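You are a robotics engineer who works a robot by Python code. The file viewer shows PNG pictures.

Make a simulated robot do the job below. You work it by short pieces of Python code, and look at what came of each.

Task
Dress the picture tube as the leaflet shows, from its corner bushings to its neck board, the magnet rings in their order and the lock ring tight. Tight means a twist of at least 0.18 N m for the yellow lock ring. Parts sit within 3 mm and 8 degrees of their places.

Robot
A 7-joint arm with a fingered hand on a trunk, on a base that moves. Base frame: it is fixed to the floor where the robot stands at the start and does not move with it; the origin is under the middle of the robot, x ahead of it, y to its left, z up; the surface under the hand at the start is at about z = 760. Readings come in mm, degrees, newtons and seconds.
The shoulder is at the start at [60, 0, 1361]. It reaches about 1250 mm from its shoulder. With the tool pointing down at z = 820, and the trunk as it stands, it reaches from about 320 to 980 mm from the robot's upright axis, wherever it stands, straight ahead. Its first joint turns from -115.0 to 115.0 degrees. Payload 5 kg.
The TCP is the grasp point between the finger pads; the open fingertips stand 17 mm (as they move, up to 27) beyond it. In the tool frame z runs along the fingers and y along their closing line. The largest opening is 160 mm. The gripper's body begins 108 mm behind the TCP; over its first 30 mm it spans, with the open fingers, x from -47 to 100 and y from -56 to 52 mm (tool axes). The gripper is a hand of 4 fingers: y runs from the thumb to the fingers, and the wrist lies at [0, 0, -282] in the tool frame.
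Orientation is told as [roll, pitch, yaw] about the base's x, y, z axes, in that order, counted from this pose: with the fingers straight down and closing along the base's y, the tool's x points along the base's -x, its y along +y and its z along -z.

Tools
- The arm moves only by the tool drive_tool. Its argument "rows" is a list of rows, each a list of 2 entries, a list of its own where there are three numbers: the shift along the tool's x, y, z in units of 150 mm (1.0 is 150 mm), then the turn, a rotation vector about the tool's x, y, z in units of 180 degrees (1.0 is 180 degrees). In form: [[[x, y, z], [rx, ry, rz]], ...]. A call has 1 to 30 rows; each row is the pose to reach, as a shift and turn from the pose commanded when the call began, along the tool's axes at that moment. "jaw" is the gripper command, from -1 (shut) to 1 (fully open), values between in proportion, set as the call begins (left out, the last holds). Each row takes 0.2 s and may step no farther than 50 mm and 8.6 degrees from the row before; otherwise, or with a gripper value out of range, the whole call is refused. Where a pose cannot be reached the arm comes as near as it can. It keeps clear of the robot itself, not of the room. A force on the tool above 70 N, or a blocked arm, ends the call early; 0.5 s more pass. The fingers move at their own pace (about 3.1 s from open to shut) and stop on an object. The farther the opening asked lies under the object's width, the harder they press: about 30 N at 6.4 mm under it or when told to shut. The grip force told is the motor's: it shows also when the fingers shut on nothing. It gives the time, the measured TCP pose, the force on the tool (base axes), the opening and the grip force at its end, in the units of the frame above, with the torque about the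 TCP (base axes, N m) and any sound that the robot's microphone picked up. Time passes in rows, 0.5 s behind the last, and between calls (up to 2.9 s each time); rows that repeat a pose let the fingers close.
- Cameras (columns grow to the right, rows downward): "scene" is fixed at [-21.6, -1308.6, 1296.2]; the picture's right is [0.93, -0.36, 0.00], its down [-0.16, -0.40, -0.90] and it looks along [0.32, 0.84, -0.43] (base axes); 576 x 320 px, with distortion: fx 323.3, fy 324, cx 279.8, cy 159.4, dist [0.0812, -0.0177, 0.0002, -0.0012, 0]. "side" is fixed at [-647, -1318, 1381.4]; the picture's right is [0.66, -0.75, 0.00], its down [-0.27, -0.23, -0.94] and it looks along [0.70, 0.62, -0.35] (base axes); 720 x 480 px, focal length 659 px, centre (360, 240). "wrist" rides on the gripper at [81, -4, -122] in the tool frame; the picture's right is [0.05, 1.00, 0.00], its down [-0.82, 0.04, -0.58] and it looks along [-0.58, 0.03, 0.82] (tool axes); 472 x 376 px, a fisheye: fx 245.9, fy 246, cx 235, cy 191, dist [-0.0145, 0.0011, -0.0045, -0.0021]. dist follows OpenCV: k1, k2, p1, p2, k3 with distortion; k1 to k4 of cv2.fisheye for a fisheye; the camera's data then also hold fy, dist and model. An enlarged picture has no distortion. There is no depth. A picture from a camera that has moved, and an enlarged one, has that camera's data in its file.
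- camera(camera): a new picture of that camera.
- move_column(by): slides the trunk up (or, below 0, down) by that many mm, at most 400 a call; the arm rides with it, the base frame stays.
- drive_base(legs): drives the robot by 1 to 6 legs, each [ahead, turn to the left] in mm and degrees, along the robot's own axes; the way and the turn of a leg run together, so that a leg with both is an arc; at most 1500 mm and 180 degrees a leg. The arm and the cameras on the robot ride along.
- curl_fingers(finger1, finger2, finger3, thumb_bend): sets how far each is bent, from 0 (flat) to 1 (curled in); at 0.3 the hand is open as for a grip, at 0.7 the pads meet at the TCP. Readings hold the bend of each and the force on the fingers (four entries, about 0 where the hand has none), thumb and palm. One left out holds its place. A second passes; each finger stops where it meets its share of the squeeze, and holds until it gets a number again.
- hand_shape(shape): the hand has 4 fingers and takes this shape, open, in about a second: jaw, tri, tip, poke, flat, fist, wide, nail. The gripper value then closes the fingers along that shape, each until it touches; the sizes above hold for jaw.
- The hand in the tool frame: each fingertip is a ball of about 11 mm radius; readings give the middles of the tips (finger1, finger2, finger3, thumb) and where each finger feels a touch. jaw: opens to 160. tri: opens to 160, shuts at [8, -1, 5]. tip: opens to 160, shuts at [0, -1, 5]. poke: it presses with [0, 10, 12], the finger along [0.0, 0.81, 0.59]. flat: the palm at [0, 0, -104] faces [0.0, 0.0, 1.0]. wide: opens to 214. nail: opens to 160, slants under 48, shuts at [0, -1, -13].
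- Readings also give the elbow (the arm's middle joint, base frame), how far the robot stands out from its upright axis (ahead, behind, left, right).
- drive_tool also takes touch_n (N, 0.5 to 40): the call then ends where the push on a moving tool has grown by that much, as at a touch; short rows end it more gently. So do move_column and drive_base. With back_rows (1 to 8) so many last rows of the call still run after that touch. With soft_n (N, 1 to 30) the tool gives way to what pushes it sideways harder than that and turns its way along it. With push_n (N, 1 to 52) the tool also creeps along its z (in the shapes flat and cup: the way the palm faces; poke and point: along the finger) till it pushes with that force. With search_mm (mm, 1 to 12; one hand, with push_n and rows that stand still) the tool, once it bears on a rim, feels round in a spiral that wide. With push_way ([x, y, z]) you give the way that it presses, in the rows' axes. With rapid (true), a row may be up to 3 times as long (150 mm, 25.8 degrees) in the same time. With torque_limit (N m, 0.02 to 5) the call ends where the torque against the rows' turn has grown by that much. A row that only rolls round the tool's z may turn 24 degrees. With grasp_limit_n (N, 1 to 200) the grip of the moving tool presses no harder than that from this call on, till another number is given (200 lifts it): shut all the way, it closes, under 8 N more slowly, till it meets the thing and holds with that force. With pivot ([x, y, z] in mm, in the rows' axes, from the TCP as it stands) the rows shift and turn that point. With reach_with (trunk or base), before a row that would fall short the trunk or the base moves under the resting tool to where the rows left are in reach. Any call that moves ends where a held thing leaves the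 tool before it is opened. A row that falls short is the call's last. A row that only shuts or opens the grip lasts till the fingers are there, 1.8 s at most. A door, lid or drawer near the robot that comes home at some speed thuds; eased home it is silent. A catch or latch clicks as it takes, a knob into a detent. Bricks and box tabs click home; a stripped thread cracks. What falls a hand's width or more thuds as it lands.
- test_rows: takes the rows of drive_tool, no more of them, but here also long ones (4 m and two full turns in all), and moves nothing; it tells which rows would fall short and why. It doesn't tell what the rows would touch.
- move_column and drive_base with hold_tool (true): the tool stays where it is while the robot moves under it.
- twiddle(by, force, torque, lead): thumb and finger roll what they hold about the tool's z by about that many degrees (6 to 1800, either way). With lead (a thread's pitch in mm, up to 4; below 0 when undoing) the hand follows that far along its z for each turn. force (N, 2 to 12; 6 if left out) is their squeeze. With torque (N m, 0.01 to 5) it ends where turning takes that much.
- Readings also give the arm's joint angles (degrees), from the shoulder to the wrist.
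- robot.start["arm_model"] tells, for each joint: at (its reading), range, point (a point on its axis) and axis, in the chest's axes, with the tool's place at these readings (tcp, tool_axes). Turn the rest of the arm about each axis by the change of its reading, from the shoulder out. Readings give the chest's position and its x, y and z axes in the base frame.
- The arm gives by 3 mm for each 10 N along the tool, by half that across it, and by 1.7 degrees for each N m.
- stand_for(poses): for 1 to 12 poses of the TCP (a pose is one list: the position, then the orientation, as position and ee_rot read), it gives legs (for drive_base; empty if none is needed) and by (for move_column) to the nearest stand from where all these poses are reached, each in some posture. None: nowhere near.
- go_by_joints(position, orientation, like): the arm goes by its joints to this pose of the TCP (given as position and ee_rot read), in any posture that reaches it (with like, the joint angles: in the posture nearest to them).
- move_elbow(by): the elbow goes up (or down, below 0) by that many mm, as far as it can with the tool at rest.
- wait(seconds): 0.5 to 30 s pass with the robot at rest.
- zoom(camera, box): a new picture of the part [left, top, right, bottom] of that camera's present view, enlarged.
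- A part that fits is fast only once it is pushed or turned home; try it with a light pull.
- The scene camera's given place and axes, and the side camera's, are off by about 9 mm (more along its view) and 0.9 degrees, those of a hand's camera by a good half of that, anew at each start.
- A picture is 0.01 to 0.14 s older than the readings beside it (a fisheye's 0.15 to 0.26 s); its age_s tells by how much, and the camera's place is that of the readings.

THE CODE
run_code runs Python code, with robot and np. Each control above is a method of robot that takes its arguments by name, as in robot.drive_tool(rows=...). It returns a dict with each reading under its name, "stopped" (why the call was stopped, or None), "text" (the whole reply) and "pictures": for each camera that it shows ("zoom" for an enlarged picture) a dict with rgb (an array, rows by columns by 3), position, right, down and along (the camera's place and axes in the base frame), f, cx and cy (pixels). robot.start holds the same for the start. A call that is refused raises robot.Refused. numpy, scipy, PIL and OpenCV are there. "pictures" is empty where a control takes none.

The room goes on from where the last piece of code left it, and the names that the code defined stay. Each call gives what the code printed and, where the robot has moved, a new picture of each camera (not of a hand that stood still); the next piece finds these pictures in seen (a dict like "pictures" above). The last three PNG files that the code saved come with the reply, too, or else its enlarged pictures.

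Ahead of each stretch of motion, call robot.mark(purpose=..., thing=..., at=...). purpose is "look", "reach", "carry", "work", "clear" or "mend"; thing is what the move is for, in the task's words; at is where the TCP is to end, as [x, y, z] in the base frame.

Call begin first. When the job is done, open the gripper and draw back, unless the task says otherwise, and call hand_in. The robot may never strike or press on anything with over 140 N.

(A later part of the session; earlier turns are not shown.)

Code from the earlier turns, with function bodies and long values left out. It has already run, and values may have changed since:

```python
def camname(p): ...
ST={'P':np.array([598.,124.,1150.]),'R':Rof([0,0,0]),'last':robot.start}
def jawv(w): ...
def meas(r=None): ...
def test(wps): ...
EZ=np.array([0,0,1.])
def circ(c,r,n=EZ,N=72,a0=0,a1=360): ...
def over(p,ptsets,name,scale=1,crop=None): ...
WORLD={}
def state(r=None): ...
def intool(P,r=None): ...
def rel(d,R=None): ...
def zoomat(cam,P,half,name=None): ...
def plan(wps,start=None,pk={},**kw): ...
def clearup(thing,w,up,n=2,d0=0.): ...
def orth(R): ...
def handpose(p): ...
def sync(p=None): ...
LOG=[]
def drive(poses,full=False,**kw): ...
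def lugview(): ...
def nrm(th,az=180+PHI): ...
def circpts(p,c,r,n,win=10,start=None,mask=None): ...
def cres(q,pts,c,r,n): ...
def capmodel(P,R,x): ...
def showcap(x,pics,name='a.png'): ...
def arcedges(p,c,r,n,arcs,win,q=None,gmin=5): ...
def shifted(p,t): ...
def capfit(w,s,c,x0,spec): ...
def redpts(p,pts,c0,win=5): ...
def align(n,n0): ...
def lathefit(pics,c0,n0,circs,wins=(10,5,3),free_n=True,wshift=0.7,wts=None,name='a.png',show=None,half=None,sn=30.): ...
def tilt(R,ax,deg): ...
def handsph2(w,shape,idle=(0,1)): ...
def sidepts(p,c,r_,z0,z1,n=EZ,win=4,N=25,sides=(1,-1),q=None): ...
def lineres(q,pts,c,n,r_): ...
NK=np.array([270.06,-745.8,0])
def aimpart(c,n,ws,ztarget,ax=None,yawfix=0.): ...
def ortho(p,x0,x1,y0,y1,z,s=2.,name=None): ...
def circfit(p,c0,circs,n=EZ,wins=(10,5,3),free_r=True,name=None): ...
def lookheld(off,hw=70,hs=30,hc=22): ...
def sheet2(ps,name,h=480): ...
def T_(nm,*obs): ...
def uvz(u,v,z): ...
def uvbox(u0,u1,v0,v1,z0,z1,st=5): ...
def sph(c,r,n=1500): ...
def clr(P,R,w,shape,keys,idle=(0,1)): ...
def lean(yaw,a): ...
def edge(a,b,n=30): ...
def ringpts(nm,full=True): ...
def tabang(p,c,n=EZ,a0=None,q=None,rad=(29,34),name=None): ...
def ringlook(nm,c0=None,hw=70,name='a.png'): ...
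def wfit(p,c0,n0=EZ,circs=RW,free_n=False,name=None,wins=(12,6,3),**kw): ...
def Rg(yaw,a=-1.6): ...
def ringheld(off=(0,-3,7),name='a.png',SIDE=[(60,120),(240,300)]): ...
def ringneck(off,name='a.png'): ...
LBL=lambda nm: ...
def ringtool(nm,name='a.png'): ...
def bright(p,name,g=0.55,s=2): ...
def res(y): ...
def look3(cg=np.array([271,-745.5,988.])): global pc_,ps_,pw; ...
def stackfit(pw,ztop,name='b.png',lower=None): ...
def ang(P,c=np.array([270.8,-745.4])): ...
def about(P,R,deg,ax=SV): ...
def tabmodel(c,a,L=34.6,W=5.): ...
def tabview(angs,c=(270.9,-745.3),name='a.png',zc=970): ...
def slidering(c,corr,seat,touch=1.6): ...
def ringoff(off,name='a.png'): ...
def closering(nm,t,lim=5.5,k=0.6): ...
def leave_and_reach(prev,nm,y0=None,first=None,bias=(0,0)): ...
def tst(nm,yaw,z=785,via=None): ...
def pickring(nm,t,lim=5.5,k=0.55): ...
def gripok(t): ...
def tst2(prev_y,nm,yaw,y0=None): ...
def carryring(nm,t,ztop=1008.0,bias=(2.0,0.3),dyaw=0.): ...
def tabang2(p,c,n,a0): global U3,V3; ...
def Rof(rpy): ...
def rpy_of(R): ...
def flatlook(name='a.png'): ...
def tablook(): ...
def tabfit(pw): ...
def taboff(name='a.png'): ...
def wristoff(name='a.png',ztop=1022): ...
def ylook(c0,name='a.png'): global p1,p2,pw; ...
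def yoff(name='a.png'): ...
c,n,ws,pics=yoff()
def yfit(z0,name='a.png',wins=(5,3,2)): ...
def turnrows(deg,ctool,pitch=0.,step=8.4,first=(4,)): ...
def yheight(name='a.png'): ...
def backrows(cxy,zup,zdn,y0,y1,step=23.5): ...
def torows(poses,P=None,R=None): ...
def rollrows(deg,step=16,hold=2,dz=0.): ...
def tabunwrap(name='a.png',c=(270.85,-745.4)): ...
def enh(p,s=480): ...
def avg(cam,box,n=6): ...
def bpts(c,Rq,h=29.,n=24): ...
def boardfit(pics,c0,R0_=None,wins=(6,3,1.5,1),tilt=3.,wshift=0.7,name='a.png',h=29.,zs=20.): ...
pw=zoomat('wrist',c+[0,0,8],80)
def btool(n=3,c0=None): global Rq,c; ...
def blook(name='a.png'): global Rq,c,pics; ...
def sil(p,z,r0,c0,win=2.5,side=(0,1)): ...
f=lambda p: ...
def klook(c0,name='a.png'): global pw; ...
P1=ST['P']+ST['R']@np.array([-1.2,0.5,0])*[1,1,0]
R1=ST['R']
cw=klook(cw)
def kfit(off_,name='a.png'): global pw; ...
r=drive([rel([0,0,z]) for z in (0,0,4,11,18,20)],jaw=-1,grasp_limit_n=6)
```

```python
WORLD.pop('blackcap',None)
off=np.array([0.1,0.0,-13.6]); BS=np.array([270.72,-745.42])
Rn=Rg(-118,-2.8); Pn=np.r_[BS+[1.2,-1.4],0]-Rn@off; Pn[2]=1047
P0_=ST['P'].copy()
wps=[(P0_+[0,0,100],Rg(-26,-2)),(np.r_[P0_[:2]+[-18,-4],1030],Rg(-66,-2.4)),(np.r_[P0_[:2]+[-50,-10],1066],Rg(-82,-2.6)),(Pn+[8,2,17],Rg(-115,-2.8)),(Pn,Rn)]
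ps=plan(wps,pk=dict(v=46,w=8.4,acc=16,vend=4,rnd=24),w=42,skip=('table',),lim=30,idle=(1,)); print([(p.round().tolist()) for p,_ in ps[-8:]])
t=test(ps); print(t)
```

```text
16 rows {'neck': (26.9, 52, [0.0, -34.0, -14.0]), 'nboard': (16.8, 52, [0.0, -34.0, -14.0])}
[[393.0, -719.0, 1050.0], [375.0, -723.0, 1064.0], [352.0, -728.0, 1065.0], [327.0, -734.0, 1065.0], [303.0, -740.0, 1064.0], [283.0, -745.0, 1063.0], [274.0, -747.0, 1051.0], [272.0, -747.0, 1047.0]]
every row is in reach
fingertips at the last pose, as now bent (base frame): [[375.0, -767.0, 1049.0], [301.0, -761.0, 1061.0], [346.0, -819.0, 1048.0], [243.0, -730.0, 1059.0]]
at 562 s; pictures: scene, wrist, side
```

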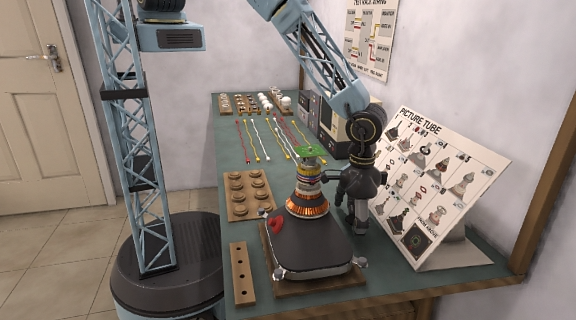

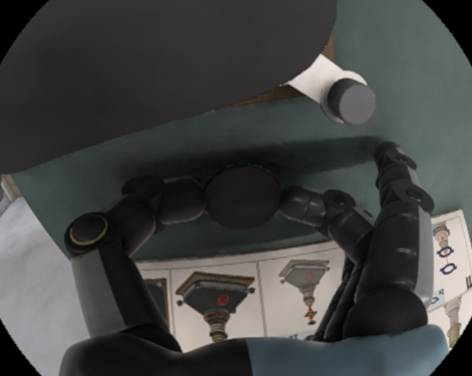

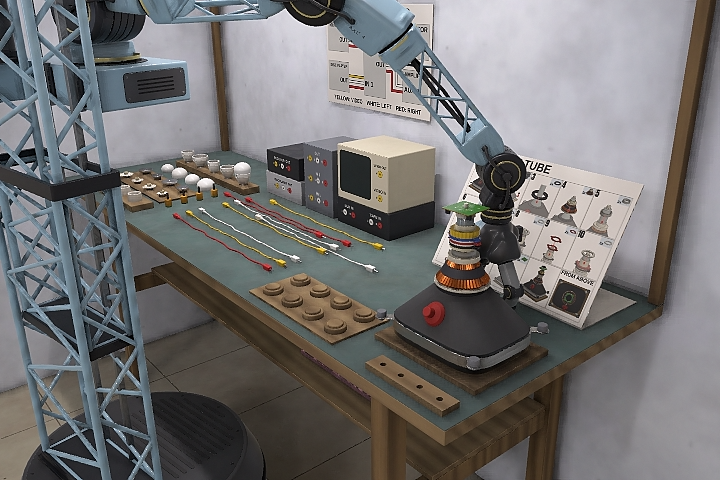

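```python
r=drive(ps); state(); print(r.get('touch'))
def caplook(name='a.png',wins=(10,6,3,2)):
    global pics
    cg,pics=lookheld(off,hw=66,hs=24,hc=20); Pm,Rm=meas(); ax=np.degrees(np.arctan2(Rm[1,0],Rm[0,0]))
    pics=[dict(p,rgb=(255*(p['rgb']/255.)**0.55).astype(np.uint8)) for p in pics]
    far=[(ax-50,ax+50)]; near=[(ax+130,ax+230)]
    circs=[(2,23.0,0,far),(2,23.7,-3,far),(2,23.1,0,near),(0,23.1,0,far),(0,23.7,-3,near),(1,23.1,0,far),(1,23.7,-3,near)]
    c,n,ws=lathefit(pics,cg,EZ,circs,wins=wins,name=name,show=[(23,0),(23.7,-3),(10,-14.4)],half=42,sn=5)
    print('cap',c,n.round(3),'ws',ws,'tool',intool(c-ws),Rm.T@n,'off top',c[:2]-BS,'bottom',(c-14.4*n)[:2]-BS); return c,n
c,n=caplook()
sheet2([pics[0],pics[1]],'b.png',480)
```

```text
t 566.1 pos [273.1, -745.1, 1046.0] rot [2.8, -0.1, -118.3] F [0.3, -0.1, -0.6] T [-0.01, 0.03, -0.04] w 41.1 g 6.2 | stopped: None
   meas-cmd [ 0.64  2.12 -1.  ]
bend [0.23, 0.64, 0.24, 0.5] ff [0.0, 6.0, 0.0, 0.0, 6.0, 0.0] tips [[30.2, 98.9, 2.3], [-0.6, 32.5, -11.3], [-30.1, 98.0, 4.0], [0.0, -34.0, -14.1]] cmd [ 272.46 -747.22 1047.  ] [   2.8    0.  -118. ]
[None, [0.3, 24.4, -12.2], None, [0.2, -23.2, -12.7]]
cap [ 272.9  -747.11 1058.44] [0.   0.04 1.  ] ws [-1.78 -4.93 -4.84] tool [  3.8   -0.28 -16.99] [ 0.03  0.03 -1.  ] off top [ 2.18 -1.69] bottom [ 2.16 -2.24]
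at 566 s; pictures: scene, wrist, side, a.png, b.png
```

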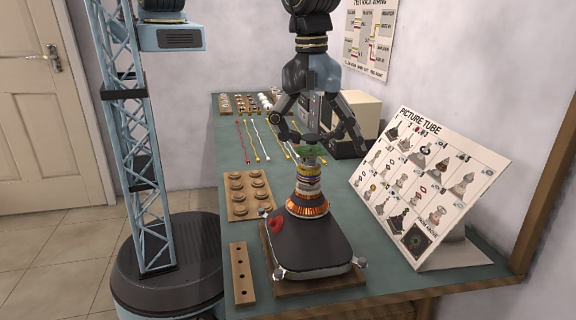

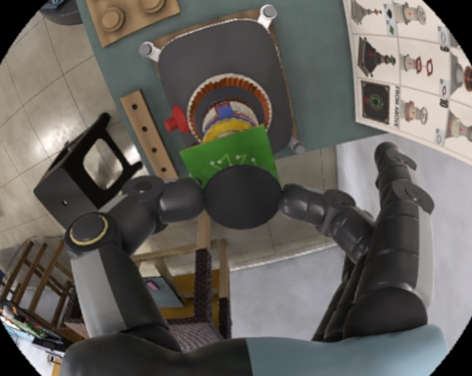

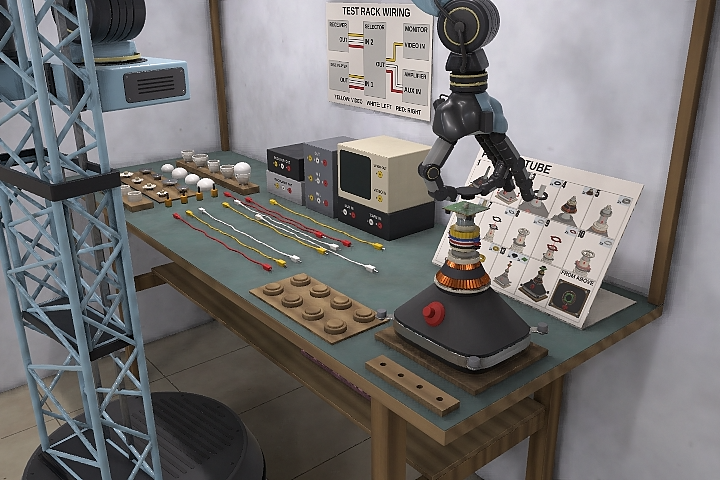

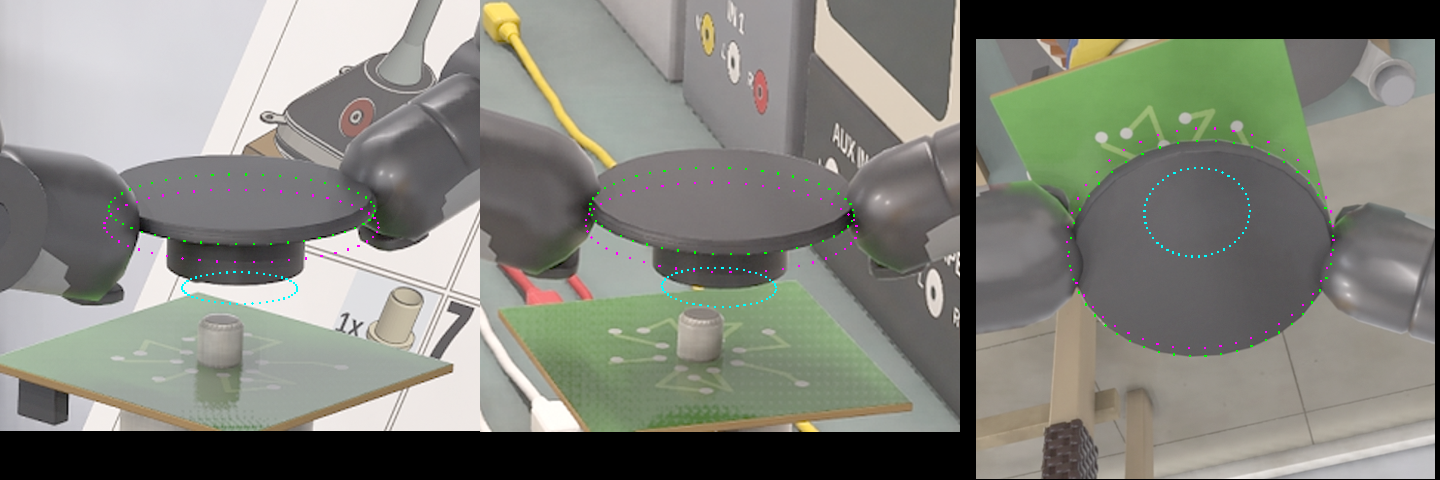

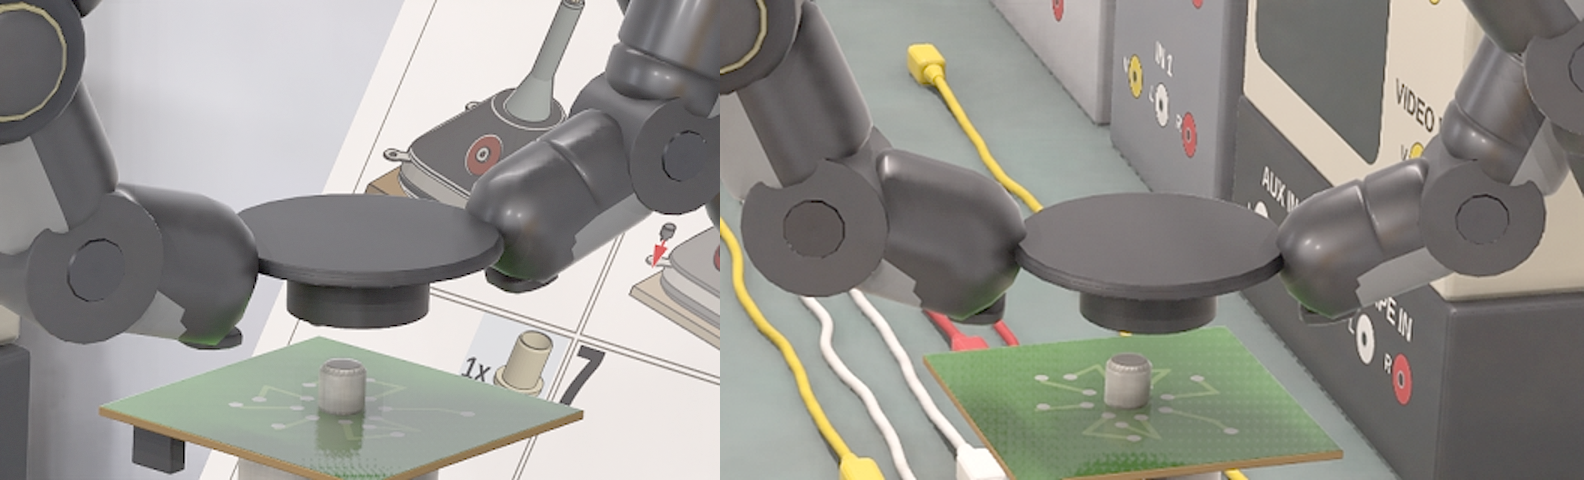

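```python
def caplook2(c0,name='a.png',wins=(6,4,2,1.5),hs=-13.8,far_only=False):
    global pics
    c0=np.array(c0,float); pics=[zoomat('side',c0-EZ*10,20),zoomat('scene',c0-EZ*10,16)]
    pics=[dict(p,rgb=(255*(p['rgb']/255.)**0.55).astype(np.uint8)) for p in pics]
    circs=[(0,23.1,0,[(-10,100)]),(0,23.6,-3,[(-175,-85)]),(1,23.1,0,[(10,115)]),(1,23.6,-3,[(-170,-65)])]
    if not far_only: circs+=[(0,12,hs,[(-225,-70)]),(1,12,hs,[(-195,-40)])]
    c,n,ws=lathefit(pics,c0,EZ,circs,wins=wins,name=None,sn=6)
    E=[circ(c,23.1,n),circ(c-3*n,23.6,n),circ(c+hs*n,12,n,N=40),circ(np.r_[BS,1030.45],4.0,N=16),circ(np.r_[BS,1038.4],3.3,N=16)]
    sheet2([{'rgb':np.array(over(p,E,None,600/p['rgb'].shape[0]))[:,s:s+800]} for p,s in zip(pics,(50,140))],name,600)
    print('cap',c,n.round(3),'tool',intool(c),'off top',c[:2]-BS,'bottom',(c+hs*n)[:2]-BS,(c+hs*n)[2]); return c,n
c,n=caplook2([273.3,-745.8,1061.3])
for p in pics:
    o,e=sil(p,c[2]-10.5,12,c,1.5); o2,_=sil(p,1034,4,BS,1.2); print(camname(p),o,o.mean().round(2),'stub',o2,o2.mean().round(2),e[:2])
```

```text
cap [ 273.55 -745.85 1061.49] [-0.02  0.    1.  ] tool [  0.04   0.38 -15.15] off top [ 2.83 -0.43] bottom [ 3.11 -0.44] 1047.6959924609464
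side [-11.88  12.02] 0.07 stub [-3.88  4.04] 0.08 [ 0.52 -0.85]
scene [-11.76  12.02] 0.13 stub [-3.92  3.94] 0.01 [ 0.89 -0.46]
at 566 s; pictures: a.png
```

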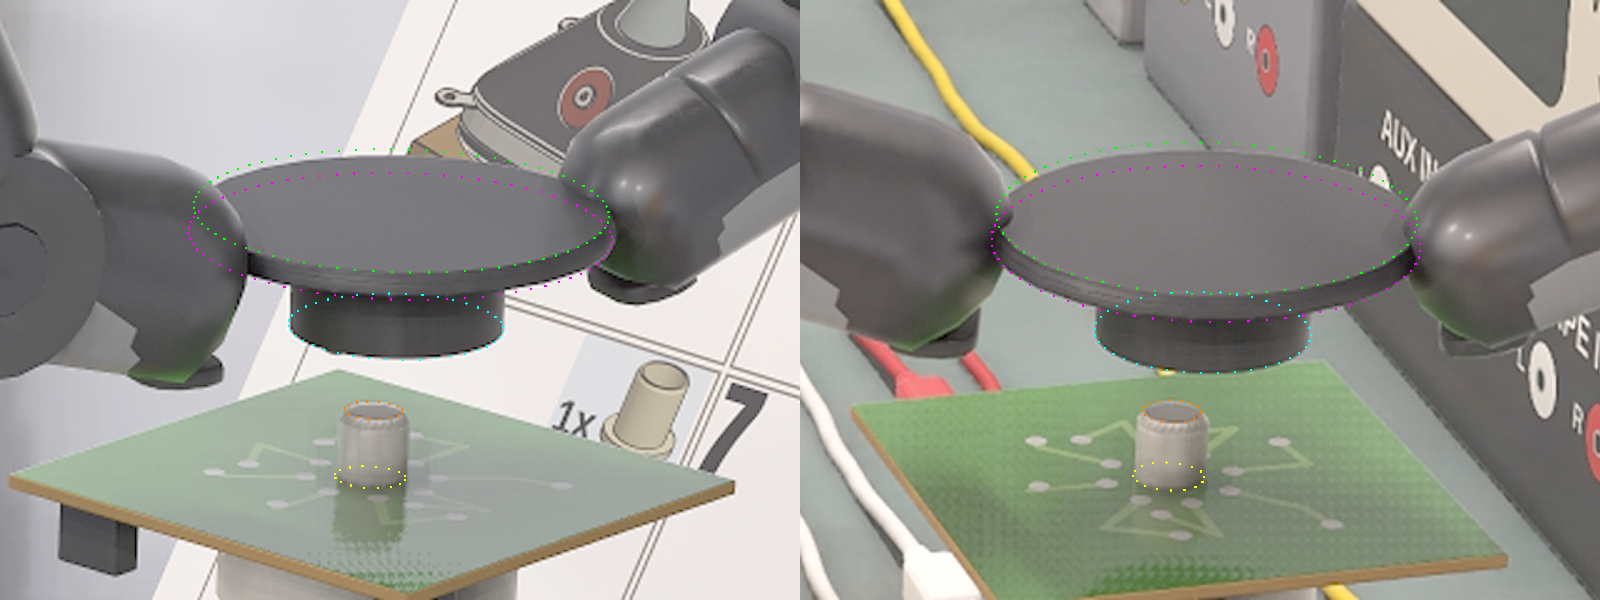

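```python
P1=ST['P']+[-2.0,0.2,0]; R1=ST['R']
r=drive([(P1+[0.6,0,-2.8],R1),(P1+[0,0,-5.6],R1),(P1+[0,0,-6.4],R1)]); state(); print(r.get('touch'))
def stemoff(z,c0):
    A=[];b=[]
    for p in pics:
        o,e=sil(p,z,11.95,c0,2.0); o2,_=sil(p,1032.0,4,BS,1.0); A.append(e[:2]); b.append(o.mean()+e[:2]@(np.array(c0[:2])-BS)-0.05); print(camname(p),o,o2)
    s=np.linalg.solve(A,b); print('stem-stub',s); return s
Pm,Rm=meas(); c,n=caplook2(Pm+Rm@np.array([0.04,0.38,-15.0]),wins=(10,6,4,2,1.5)); s=stemoff(c[2]-11.5,c)
```

```text
t 567.2 pos [270.5, -747.7, 1040.3] rot [2.9, -0.2, -118.1] F [0.0, 0.0, -0.8] T [-0.04, -0.01, 0.02] w 40.8 g 5.9 | stopped: None
   meas-cmd [ 0.04 -0.68 -0.3 ]
bend [0.23, 0.63, 0.24, 0.5] ff [0.0, 5.5, 0.0, 0.0, 5.5, 0.1] tips [[30.2, 98.9, 2.3], [0.3, 32.9, -12.1], [-30.1, 98.0, 4.0], [-0.6, -33.0, -13.8]] cmd [ 270.46 -747.02 1040.6 ] [   2.8    0.  -118. ]
[None, [-0.2, 24.2, -10.9], None, [0.1, -22.9, -12.6]]
cap [ 270.84 -747.2  1055.99] [-0.01 -0.06  1.  ] tool [  0.54   0.86 -15.66] off top [ 0.12 -1.78] bottom [ 0.23 -1.01] 1042.2073382405054
side [-12.11  11.73] [-3.8   4.08]
scene [-12.17  12.91] [-3.96  3.88]
stem-stub [ 0.85 -1.05]
at 567 s; pictures: scene, wrist, side, a.png
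```

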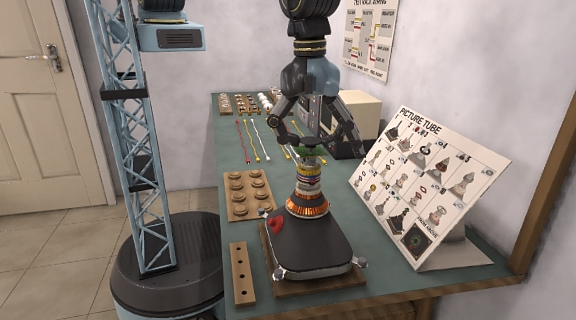

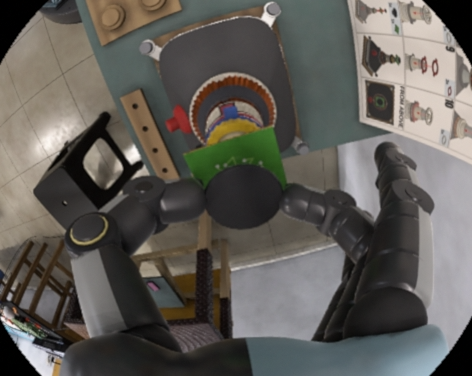

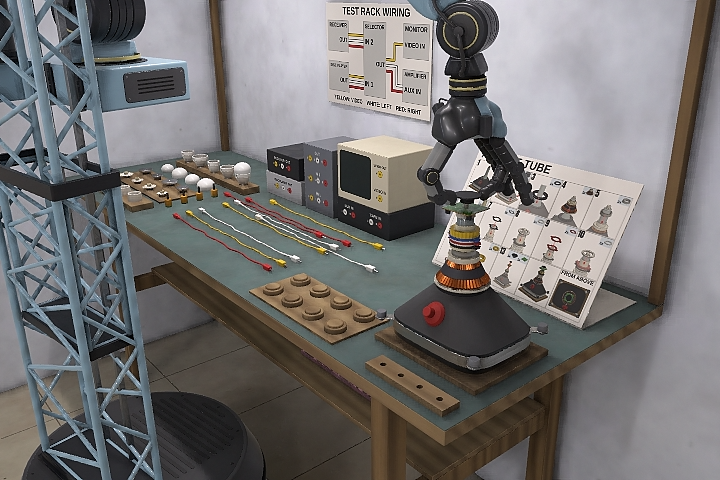

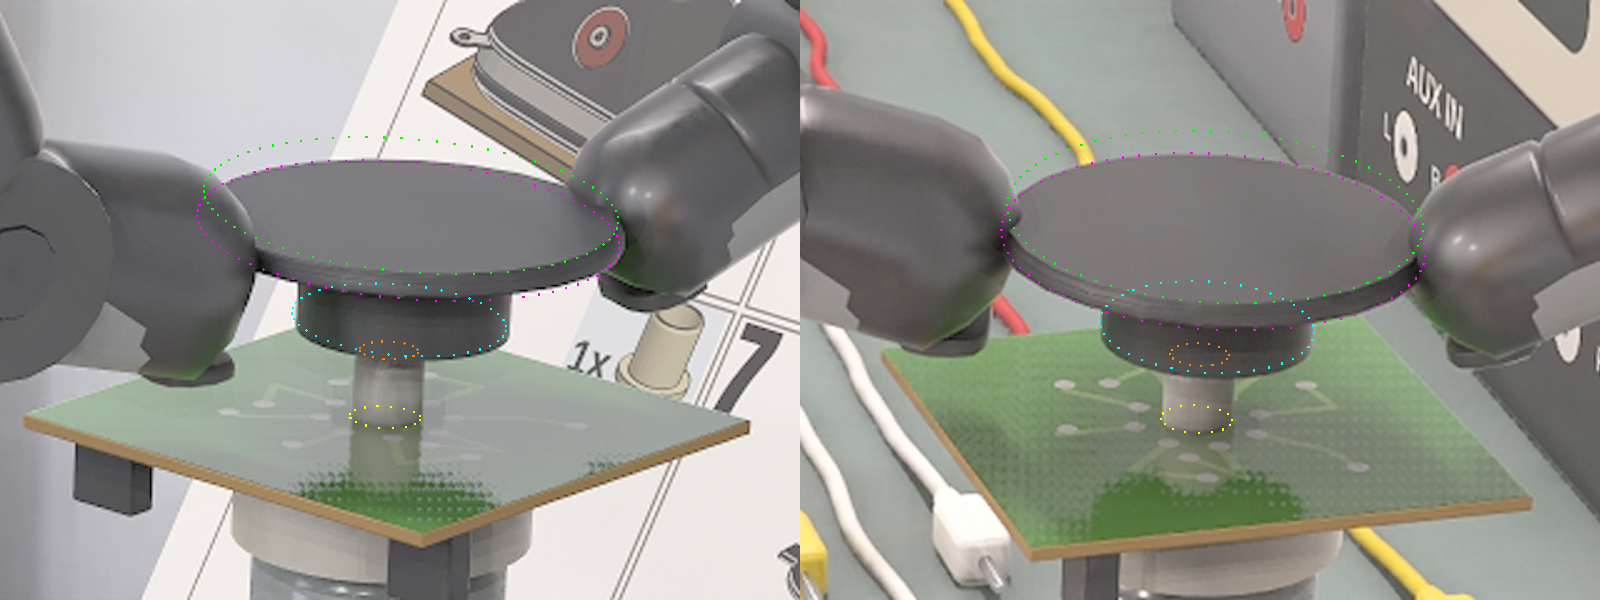

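```python
def caplook2(c0,name='a.png',wins=(3,2,1.5),hs=-13.5,stem=True):
    global pics
    c0=np.array(c0,float); pics=[zoomat('side',c0-EZ*10,20),zoomat('scene',c0-EZ*10,16)]
    pics=[dict(p,rgb=(255*(p['rgb']/255.)**0.55).astype(np.uint8)) for p in pics]
    circs=[(0,22.8,0,[(15,100)]),(0,23.2,-2.7,[(-165,-85)]),(1,22.8,0,[(30,115)]),(1,23.2,-2.7,[(-170,-65)])]
    if stem: circs+=[(0,11.95,hs,[(-225,-70)]),(1,11.95,hs,[(-195,-40)])]
    c,n,ws=lathefit(pics,c0,EZ,circs,wins=wins,name=None,sn=6)
    E=[circ(c,22.8,n),circ(c-2.7*n,23.2,n),circ(c+hs*n,12,n,N=40),circ(np.r_[BS,1030.45],4.0,N=16),circ(np.r_[BS,1038.4],3.3,N=16)]
    sheet2([{'rgb':np.array(over(p,E,None,600/p['rgb'].shape[0]))[:,s:s+800]} for p,s in zip(pics,(50,140))],name,600)
    print('cap',c,n.round(3),'tool',intool(c),'off top',c[:2]-BS,'bottom',(c+hs*n)[:2]-BS,(c+hs*n)[2]); return c,n
c,n=caplook2([270.6,-746.9,1055.1])
```

```text
cap [ 270.72 -747.35 1055.1 ] [ 0.01 -0.02  1.  ] tool [  0.36   0.78 -14.78] off top [ 0.   -1.93] bottom [-0.1  -1.72] 1041.602839356658
at 567 s; pictures: a.png
```

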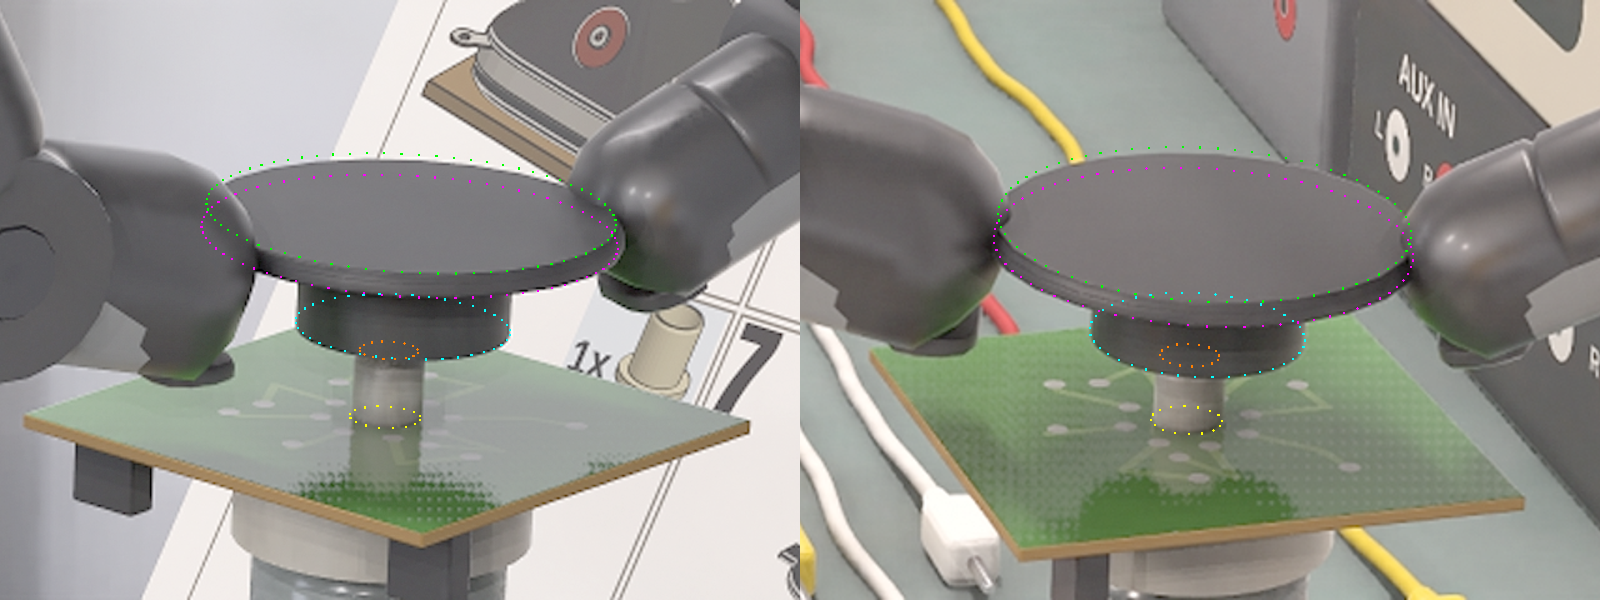

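```python
P1=ST['P']+[0.0,1.05,0]; R1=ST['R']
r=drive([(P1+[0,0,-d_],R1) for d_ in (0.6,1.6,2.8,4,5.2,6.5,8,9.5,11)],touch_n=2); state(); print(r.get('touch'))
Pm,Rm=meas(); c,n=caplook2(np.r_[BS,Pm[2]+14.7],wins=(6,3,2,1.5))
```

```text
t 569.8 pos [271.9, -746.4, 1029.8] rot [2.8, -0.3, -118.1] F [0.0, 0.0, -0.2] T [0.01, -0.03, 0.02] w 41.2 g 5.6 | stopped: stopped in row 9: the force on the tool changed by as much as was asked; the commanded pose now lies on the row's line, as far along as the tool got
   meas-cmd [ 1.44 -0.43  0.  ]
bend [0.23, 0.63, 0.24, 0.5] ff [0.1, 5.9, 0.0, 0.1, 5.9, 0.0] tips [[30.2, 98.9, 2.3], [0.3, 32.9, -12.1], [-30.1, 98.0, 4.0], [-0.6, -33.0, -13.8]] cmd [ 270.46 -745.97 1029.8 ] [   2.8    0.  -118. ]
[None, [0.3, 24.7, -11.7], None, [-0.4, -23.1, -13.6]]
cap [ 270.87 -745.62 1045.21] [ 0.   -0.05  1.  ] tool [  0.13  -0.52 -15.45] off top [ 0.15 -0.2 ] bottom [0.13 0.53] 1031.727821624104
at 570 s; pictures: scene, wrist, side, a.png
```

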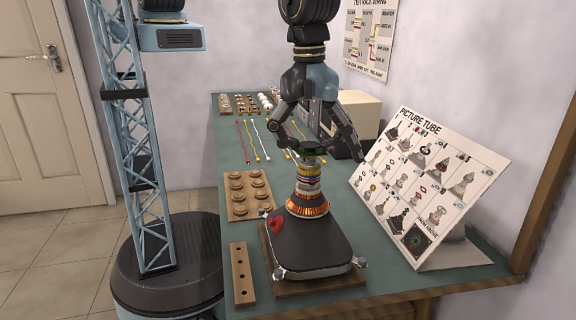

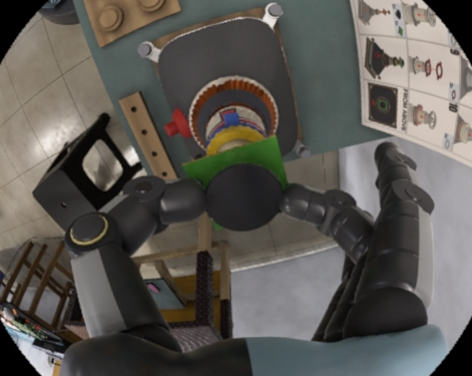

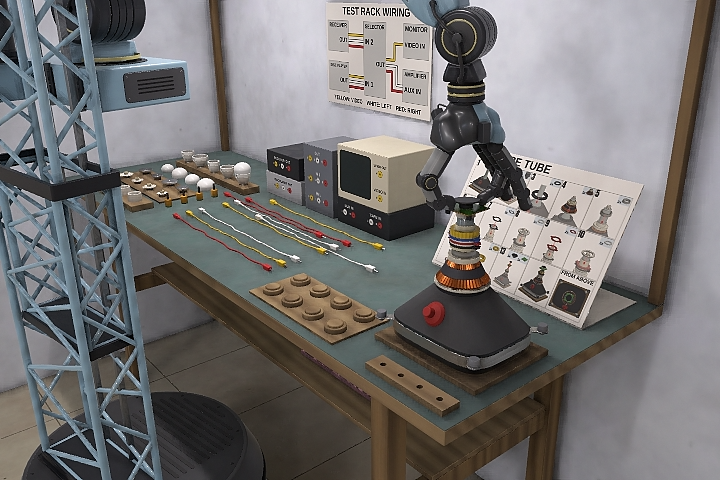

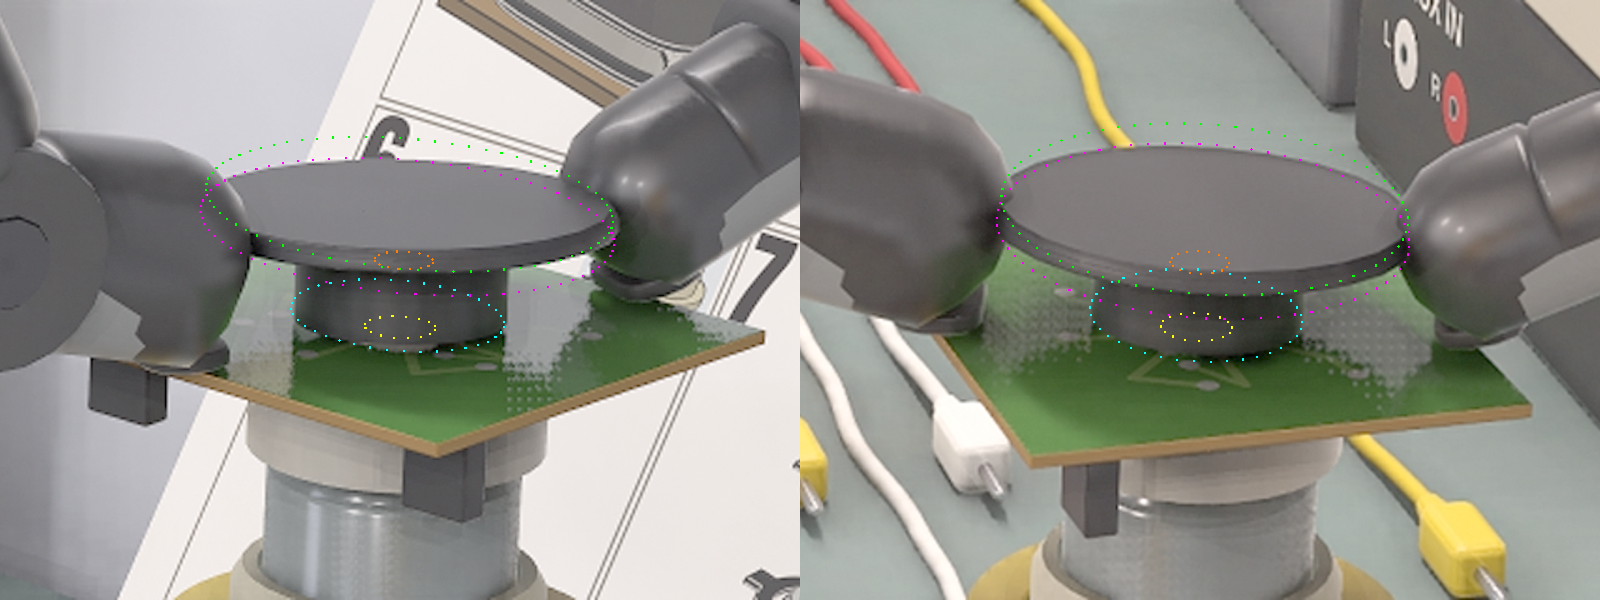

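```python
P1=ST['P'].copy(); R1=ST['R']; R2=Rg(-118,-0.5)
robot.mark(purpose='work',thing='black cap',at=[271.5,-746,1043])
Pt=P1+R2@np.array([0,0.9,0])*[1,1,0]
r=drive([(P1+[0,0,2.5],R1),(P1+[0,0,10],R1),(Pt+[0,0,19],Rg(-118,-1.5)),(Pt+[0,0,22.5],R2)],jaw=jawv(50.5)); state()
c,n=caplook2(np.r_[BS,1045.0],wins=(8,5,3,2,1.5)); print(intool(c))
```

```text
t 571.1 pos [272.2, -745.9, 1051.8] rot [0.4, -0.3, -118.1] F [-0.2, 0.0, 0.6] T [-0.01, -0.01, -0.01] w 50.7 g 0.1 | stopped: None
   meas-cmd [ 0.95  0.49 -0.5 ]
bend [0.14, 0.6, 0.15, 0.45] ff [0.0, 0.1, 0.0, 0.0, 0.0, 0.0] tips [[29.9, 110.1, -2.7], [0.3, 36.9, -7.8], [-30.2, 109.0, -2.2], [-0.2, -38.2, -11.8]] cmd [ 271.25 -746.39 1052.3 ] [   0.5    0.  -118. ]
cap [ 270.42 -745.7  1043.98] [ 0. -0.  1.] tool [-0.63 -1.72  7.81] off top [-0.3  -0.28] bottom [-0.36 -0.25] 1030.479870919586
[-0.63 -1.72  7.81]
at 571 s; pictures: scene, wrist, side, a.png
```

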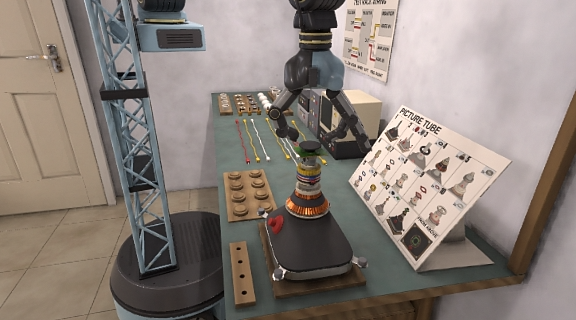

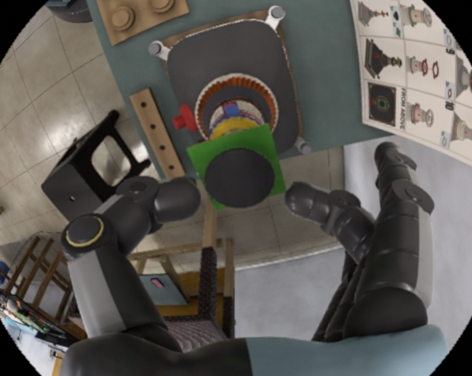

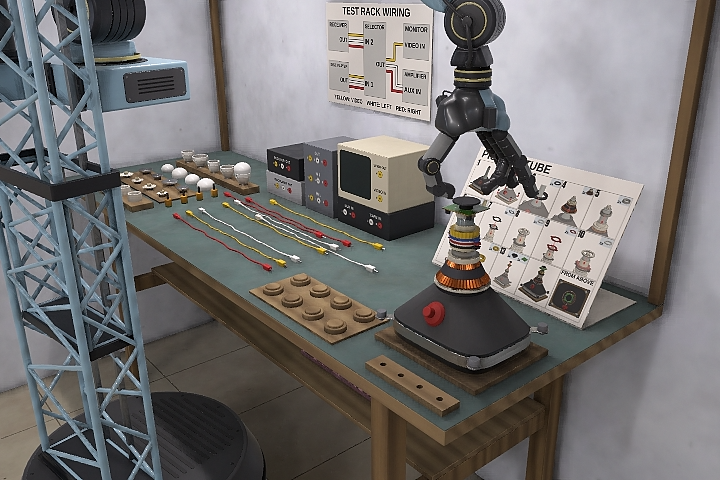

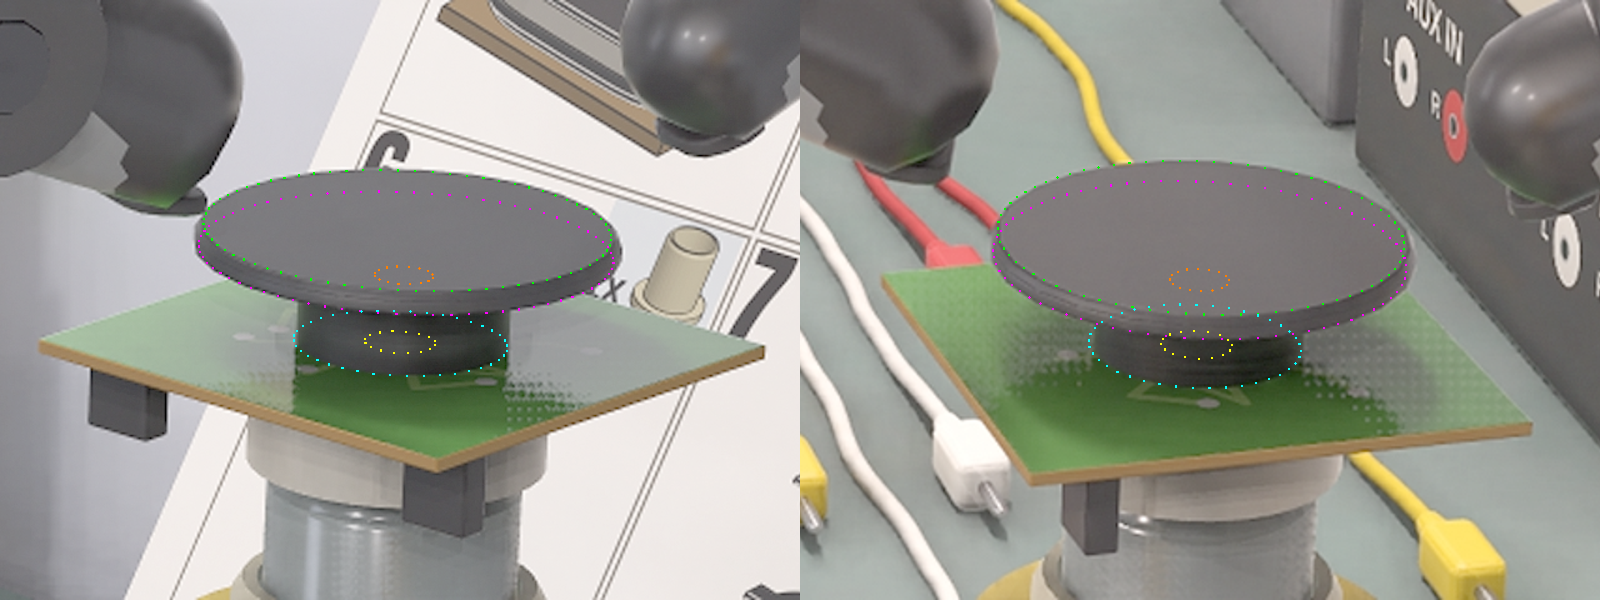

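```python
P1=ST['P']+ST['R']@np.array([-0.4,-0.4,0])*[1,1,0]; R1=ST['R']
r=drive([(P1,R1),(P1+[0,0,-1],R1),(P1+[0,0,-2.5],R1),(P1+[0,0,-4],R1),(P1+[0,0,-5],R1)],jaw=jawv(4)); state()
r=drive([(P1+[0,0,-d_],R1) for d_ in (7,9,11,13,15,17,19)],touch_n=15,full=True)
c,n=caplook2(np.r_[BS,1044.0],wins=(3,2,1.5))
```

```text
t 574.4 pos [271.5, -747.1, 1046.2] rot [0.3, -0.1, -118.2] F [0.2, -0.2, 0.3] T [0.0, -0.01, 0.02] w 4.6 g 0.0 | stopped: None
   meas-cmd [ 0.79 -0.54 -1.1 ]
bend [0.01, 0.74, 0.01, 0.86] ff [0.1, 0.0, 0.0, 0.0, 0.0, 0.0] tips [[29.8, 124.8, -14.2], [0.2, 12.6, -12.2], [-29.9, 125.2, -15.1], [-0.5, -14.0, -14.5]] cmd [ 270.71 -746.56 1047.3 ] [   0.5    0.  -118. ]
time_s: 576.6
position: [270.6, -746.5, 1041.1]
ee_rot: [0.3, -0.1, -118.2]
ft_force: [-0.7, 0.4, 2.6]
torque: [0.08, 0.07, -0.02]
grip_width: 2.5
grip_force: 6.1
shape: nail
bend: [0.08, 0.75, 0.07, 0.87]
finger forces: [0.0, 0.1, 0.1, 0.0, 3.6, 0.0]
fingertips: [[30.0, 118.1, -8.6], [0.0, 9.0, -14.4], [-30.3, 117.1, -8.9], [0.1, -12.8, -15.5]]
touch: [-, -, -, [0.4, -9.7, -6.1]]
joint angles: [76.4, 52.1, 3.2, 83.4, -3.4, 44.2, -43.8]
elbow: [162.5, -406.5, 1620.5]
joints allow a turn about the tool's z of: [260.0, -160.0]
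trunk travel left (down, up): [-704.0, 286.0]
robot x, y, heading: [0.6, 0.9, -0.1]
stands out: [407.0, 310.0, 350.0, 845.0]
chest position: [0.4, 0.8, 1348.0]
chest axes: [[1.0, -0.0001, 0.0], [0.0001, 1.0, 0.0001], [0.0, -0.0001, 1.0]]
heard: snap
stopped in row 7: the force on the tool changed by as much as was asked; the commanded pose now lies on the row's line, as far along as the tool got
   meas-cmd [-0.11  0.06  0.  ]
cap [ 270.21 -745.97 1044.22] [-0.    0.01  1.  ] tool [ 0.27 -0.58 -3.12] off top [-0.51 -0.55] bottom [-0.5  -0.65] 1030.721503582763
at 577 s; pictures: scene, wrist, side, a.png
```

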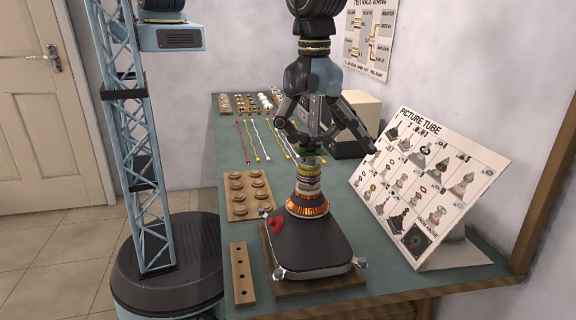

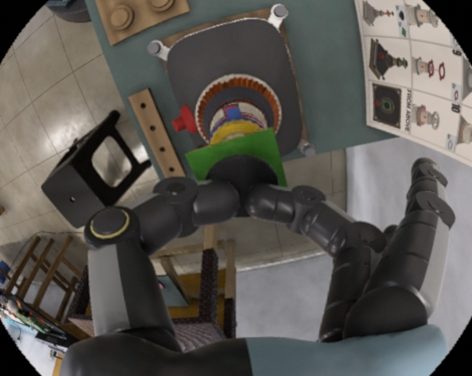

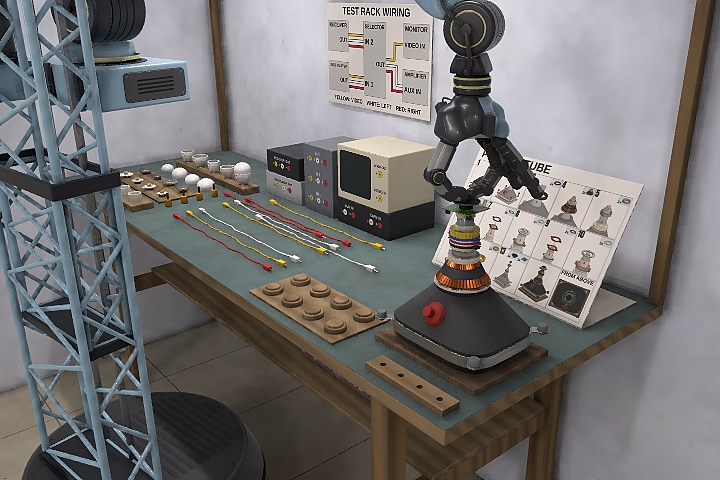

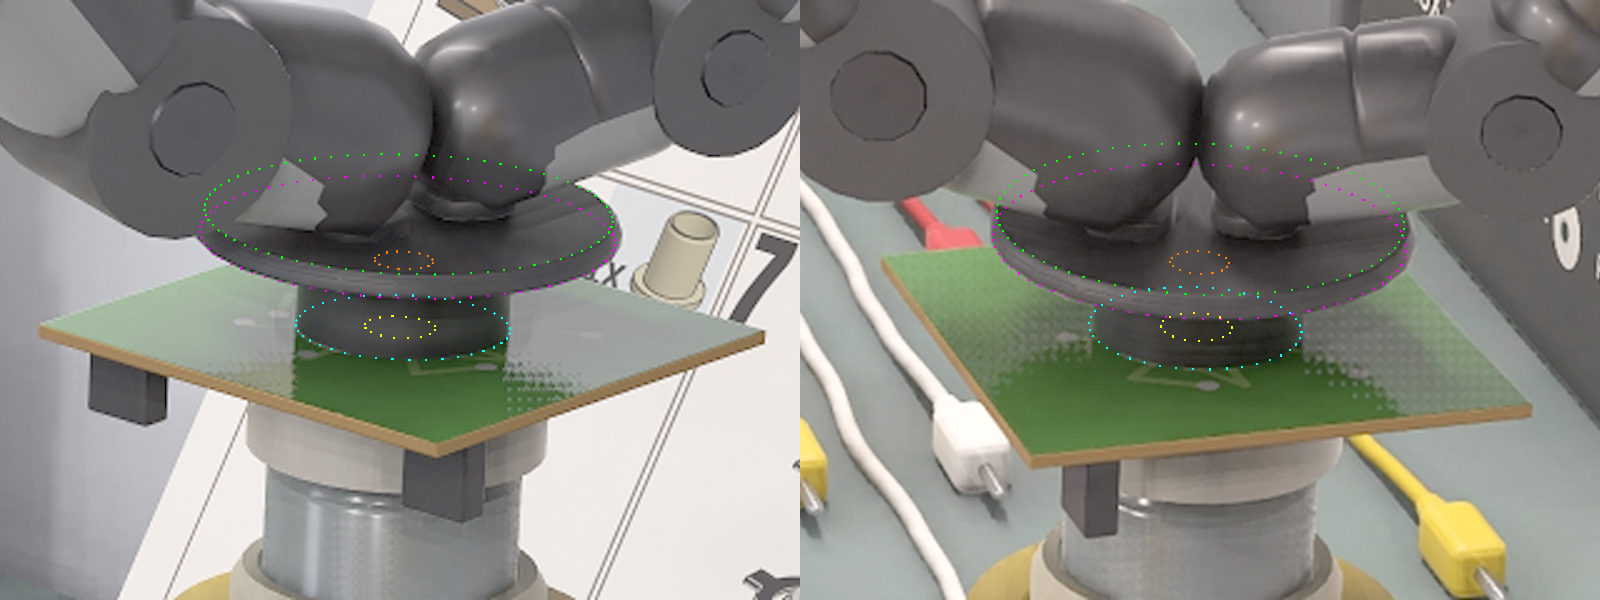

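```python
for t,P,e,F in LOG:
    if t<300 and (np.linalg.norm(F)>2.5 or np.linalg.norm(P[:2]-NK[:2])<45 and P[2]<1000): print(t,np.round(P+e,1),np.round(F,1))
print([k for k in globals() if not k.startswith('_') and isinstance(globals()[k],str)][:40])
```

```text
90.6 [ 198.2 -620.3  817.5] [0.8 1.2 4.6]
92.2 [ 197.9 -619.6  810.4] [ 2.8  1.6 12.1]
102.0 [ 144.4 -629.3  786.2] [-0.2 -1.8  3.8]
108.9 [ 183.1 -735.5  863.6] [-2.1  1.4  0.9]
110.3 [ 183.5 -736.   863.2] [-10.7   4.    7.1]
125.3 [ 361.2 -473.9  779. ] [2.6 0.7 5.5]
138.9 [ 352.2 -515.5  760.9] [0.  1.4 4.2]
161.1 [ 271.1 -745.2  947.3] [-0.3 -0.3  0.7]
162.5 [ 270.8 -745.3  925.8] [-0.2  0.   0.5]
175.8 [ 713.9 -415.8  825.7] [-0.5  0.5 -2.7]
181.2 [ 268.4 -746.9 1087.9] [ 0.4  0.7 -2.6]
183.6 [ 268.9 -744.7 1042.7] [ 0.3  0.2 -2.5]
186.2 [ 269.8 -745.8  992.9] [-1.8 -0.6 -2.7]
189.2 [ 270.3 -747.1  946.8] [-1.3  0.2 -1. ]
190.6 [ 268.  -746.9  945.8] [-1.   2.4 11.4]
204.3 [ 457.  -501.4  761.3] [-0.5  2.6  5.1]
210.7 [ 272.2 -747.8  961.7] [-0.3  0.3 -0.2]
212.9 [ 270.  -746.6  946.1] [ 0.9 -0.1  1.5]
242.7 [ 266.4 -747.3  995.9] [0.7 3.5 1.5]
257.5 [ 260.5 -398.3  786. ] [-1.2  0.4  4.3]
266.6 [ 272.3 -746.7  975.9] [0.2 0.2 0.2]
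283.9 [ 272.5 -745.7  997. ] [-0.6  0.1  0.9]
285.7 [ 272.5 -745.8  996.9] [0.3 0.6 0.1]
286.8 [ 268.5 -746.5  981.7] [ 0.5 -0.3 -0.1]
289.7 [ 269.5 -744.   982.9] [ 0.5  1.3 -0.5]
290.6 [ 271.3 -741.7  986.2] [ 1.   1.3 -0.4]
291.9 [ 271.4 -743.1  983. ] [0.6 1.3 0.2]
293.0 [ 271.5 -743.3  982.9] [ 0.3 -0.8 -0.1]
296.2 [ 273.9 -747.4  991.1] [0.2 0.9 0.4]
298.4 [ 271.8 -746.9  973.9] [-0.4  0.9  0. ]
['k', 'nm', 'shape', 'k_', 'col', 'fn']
at 577 s; pictures: none, as the robot has not moved
```

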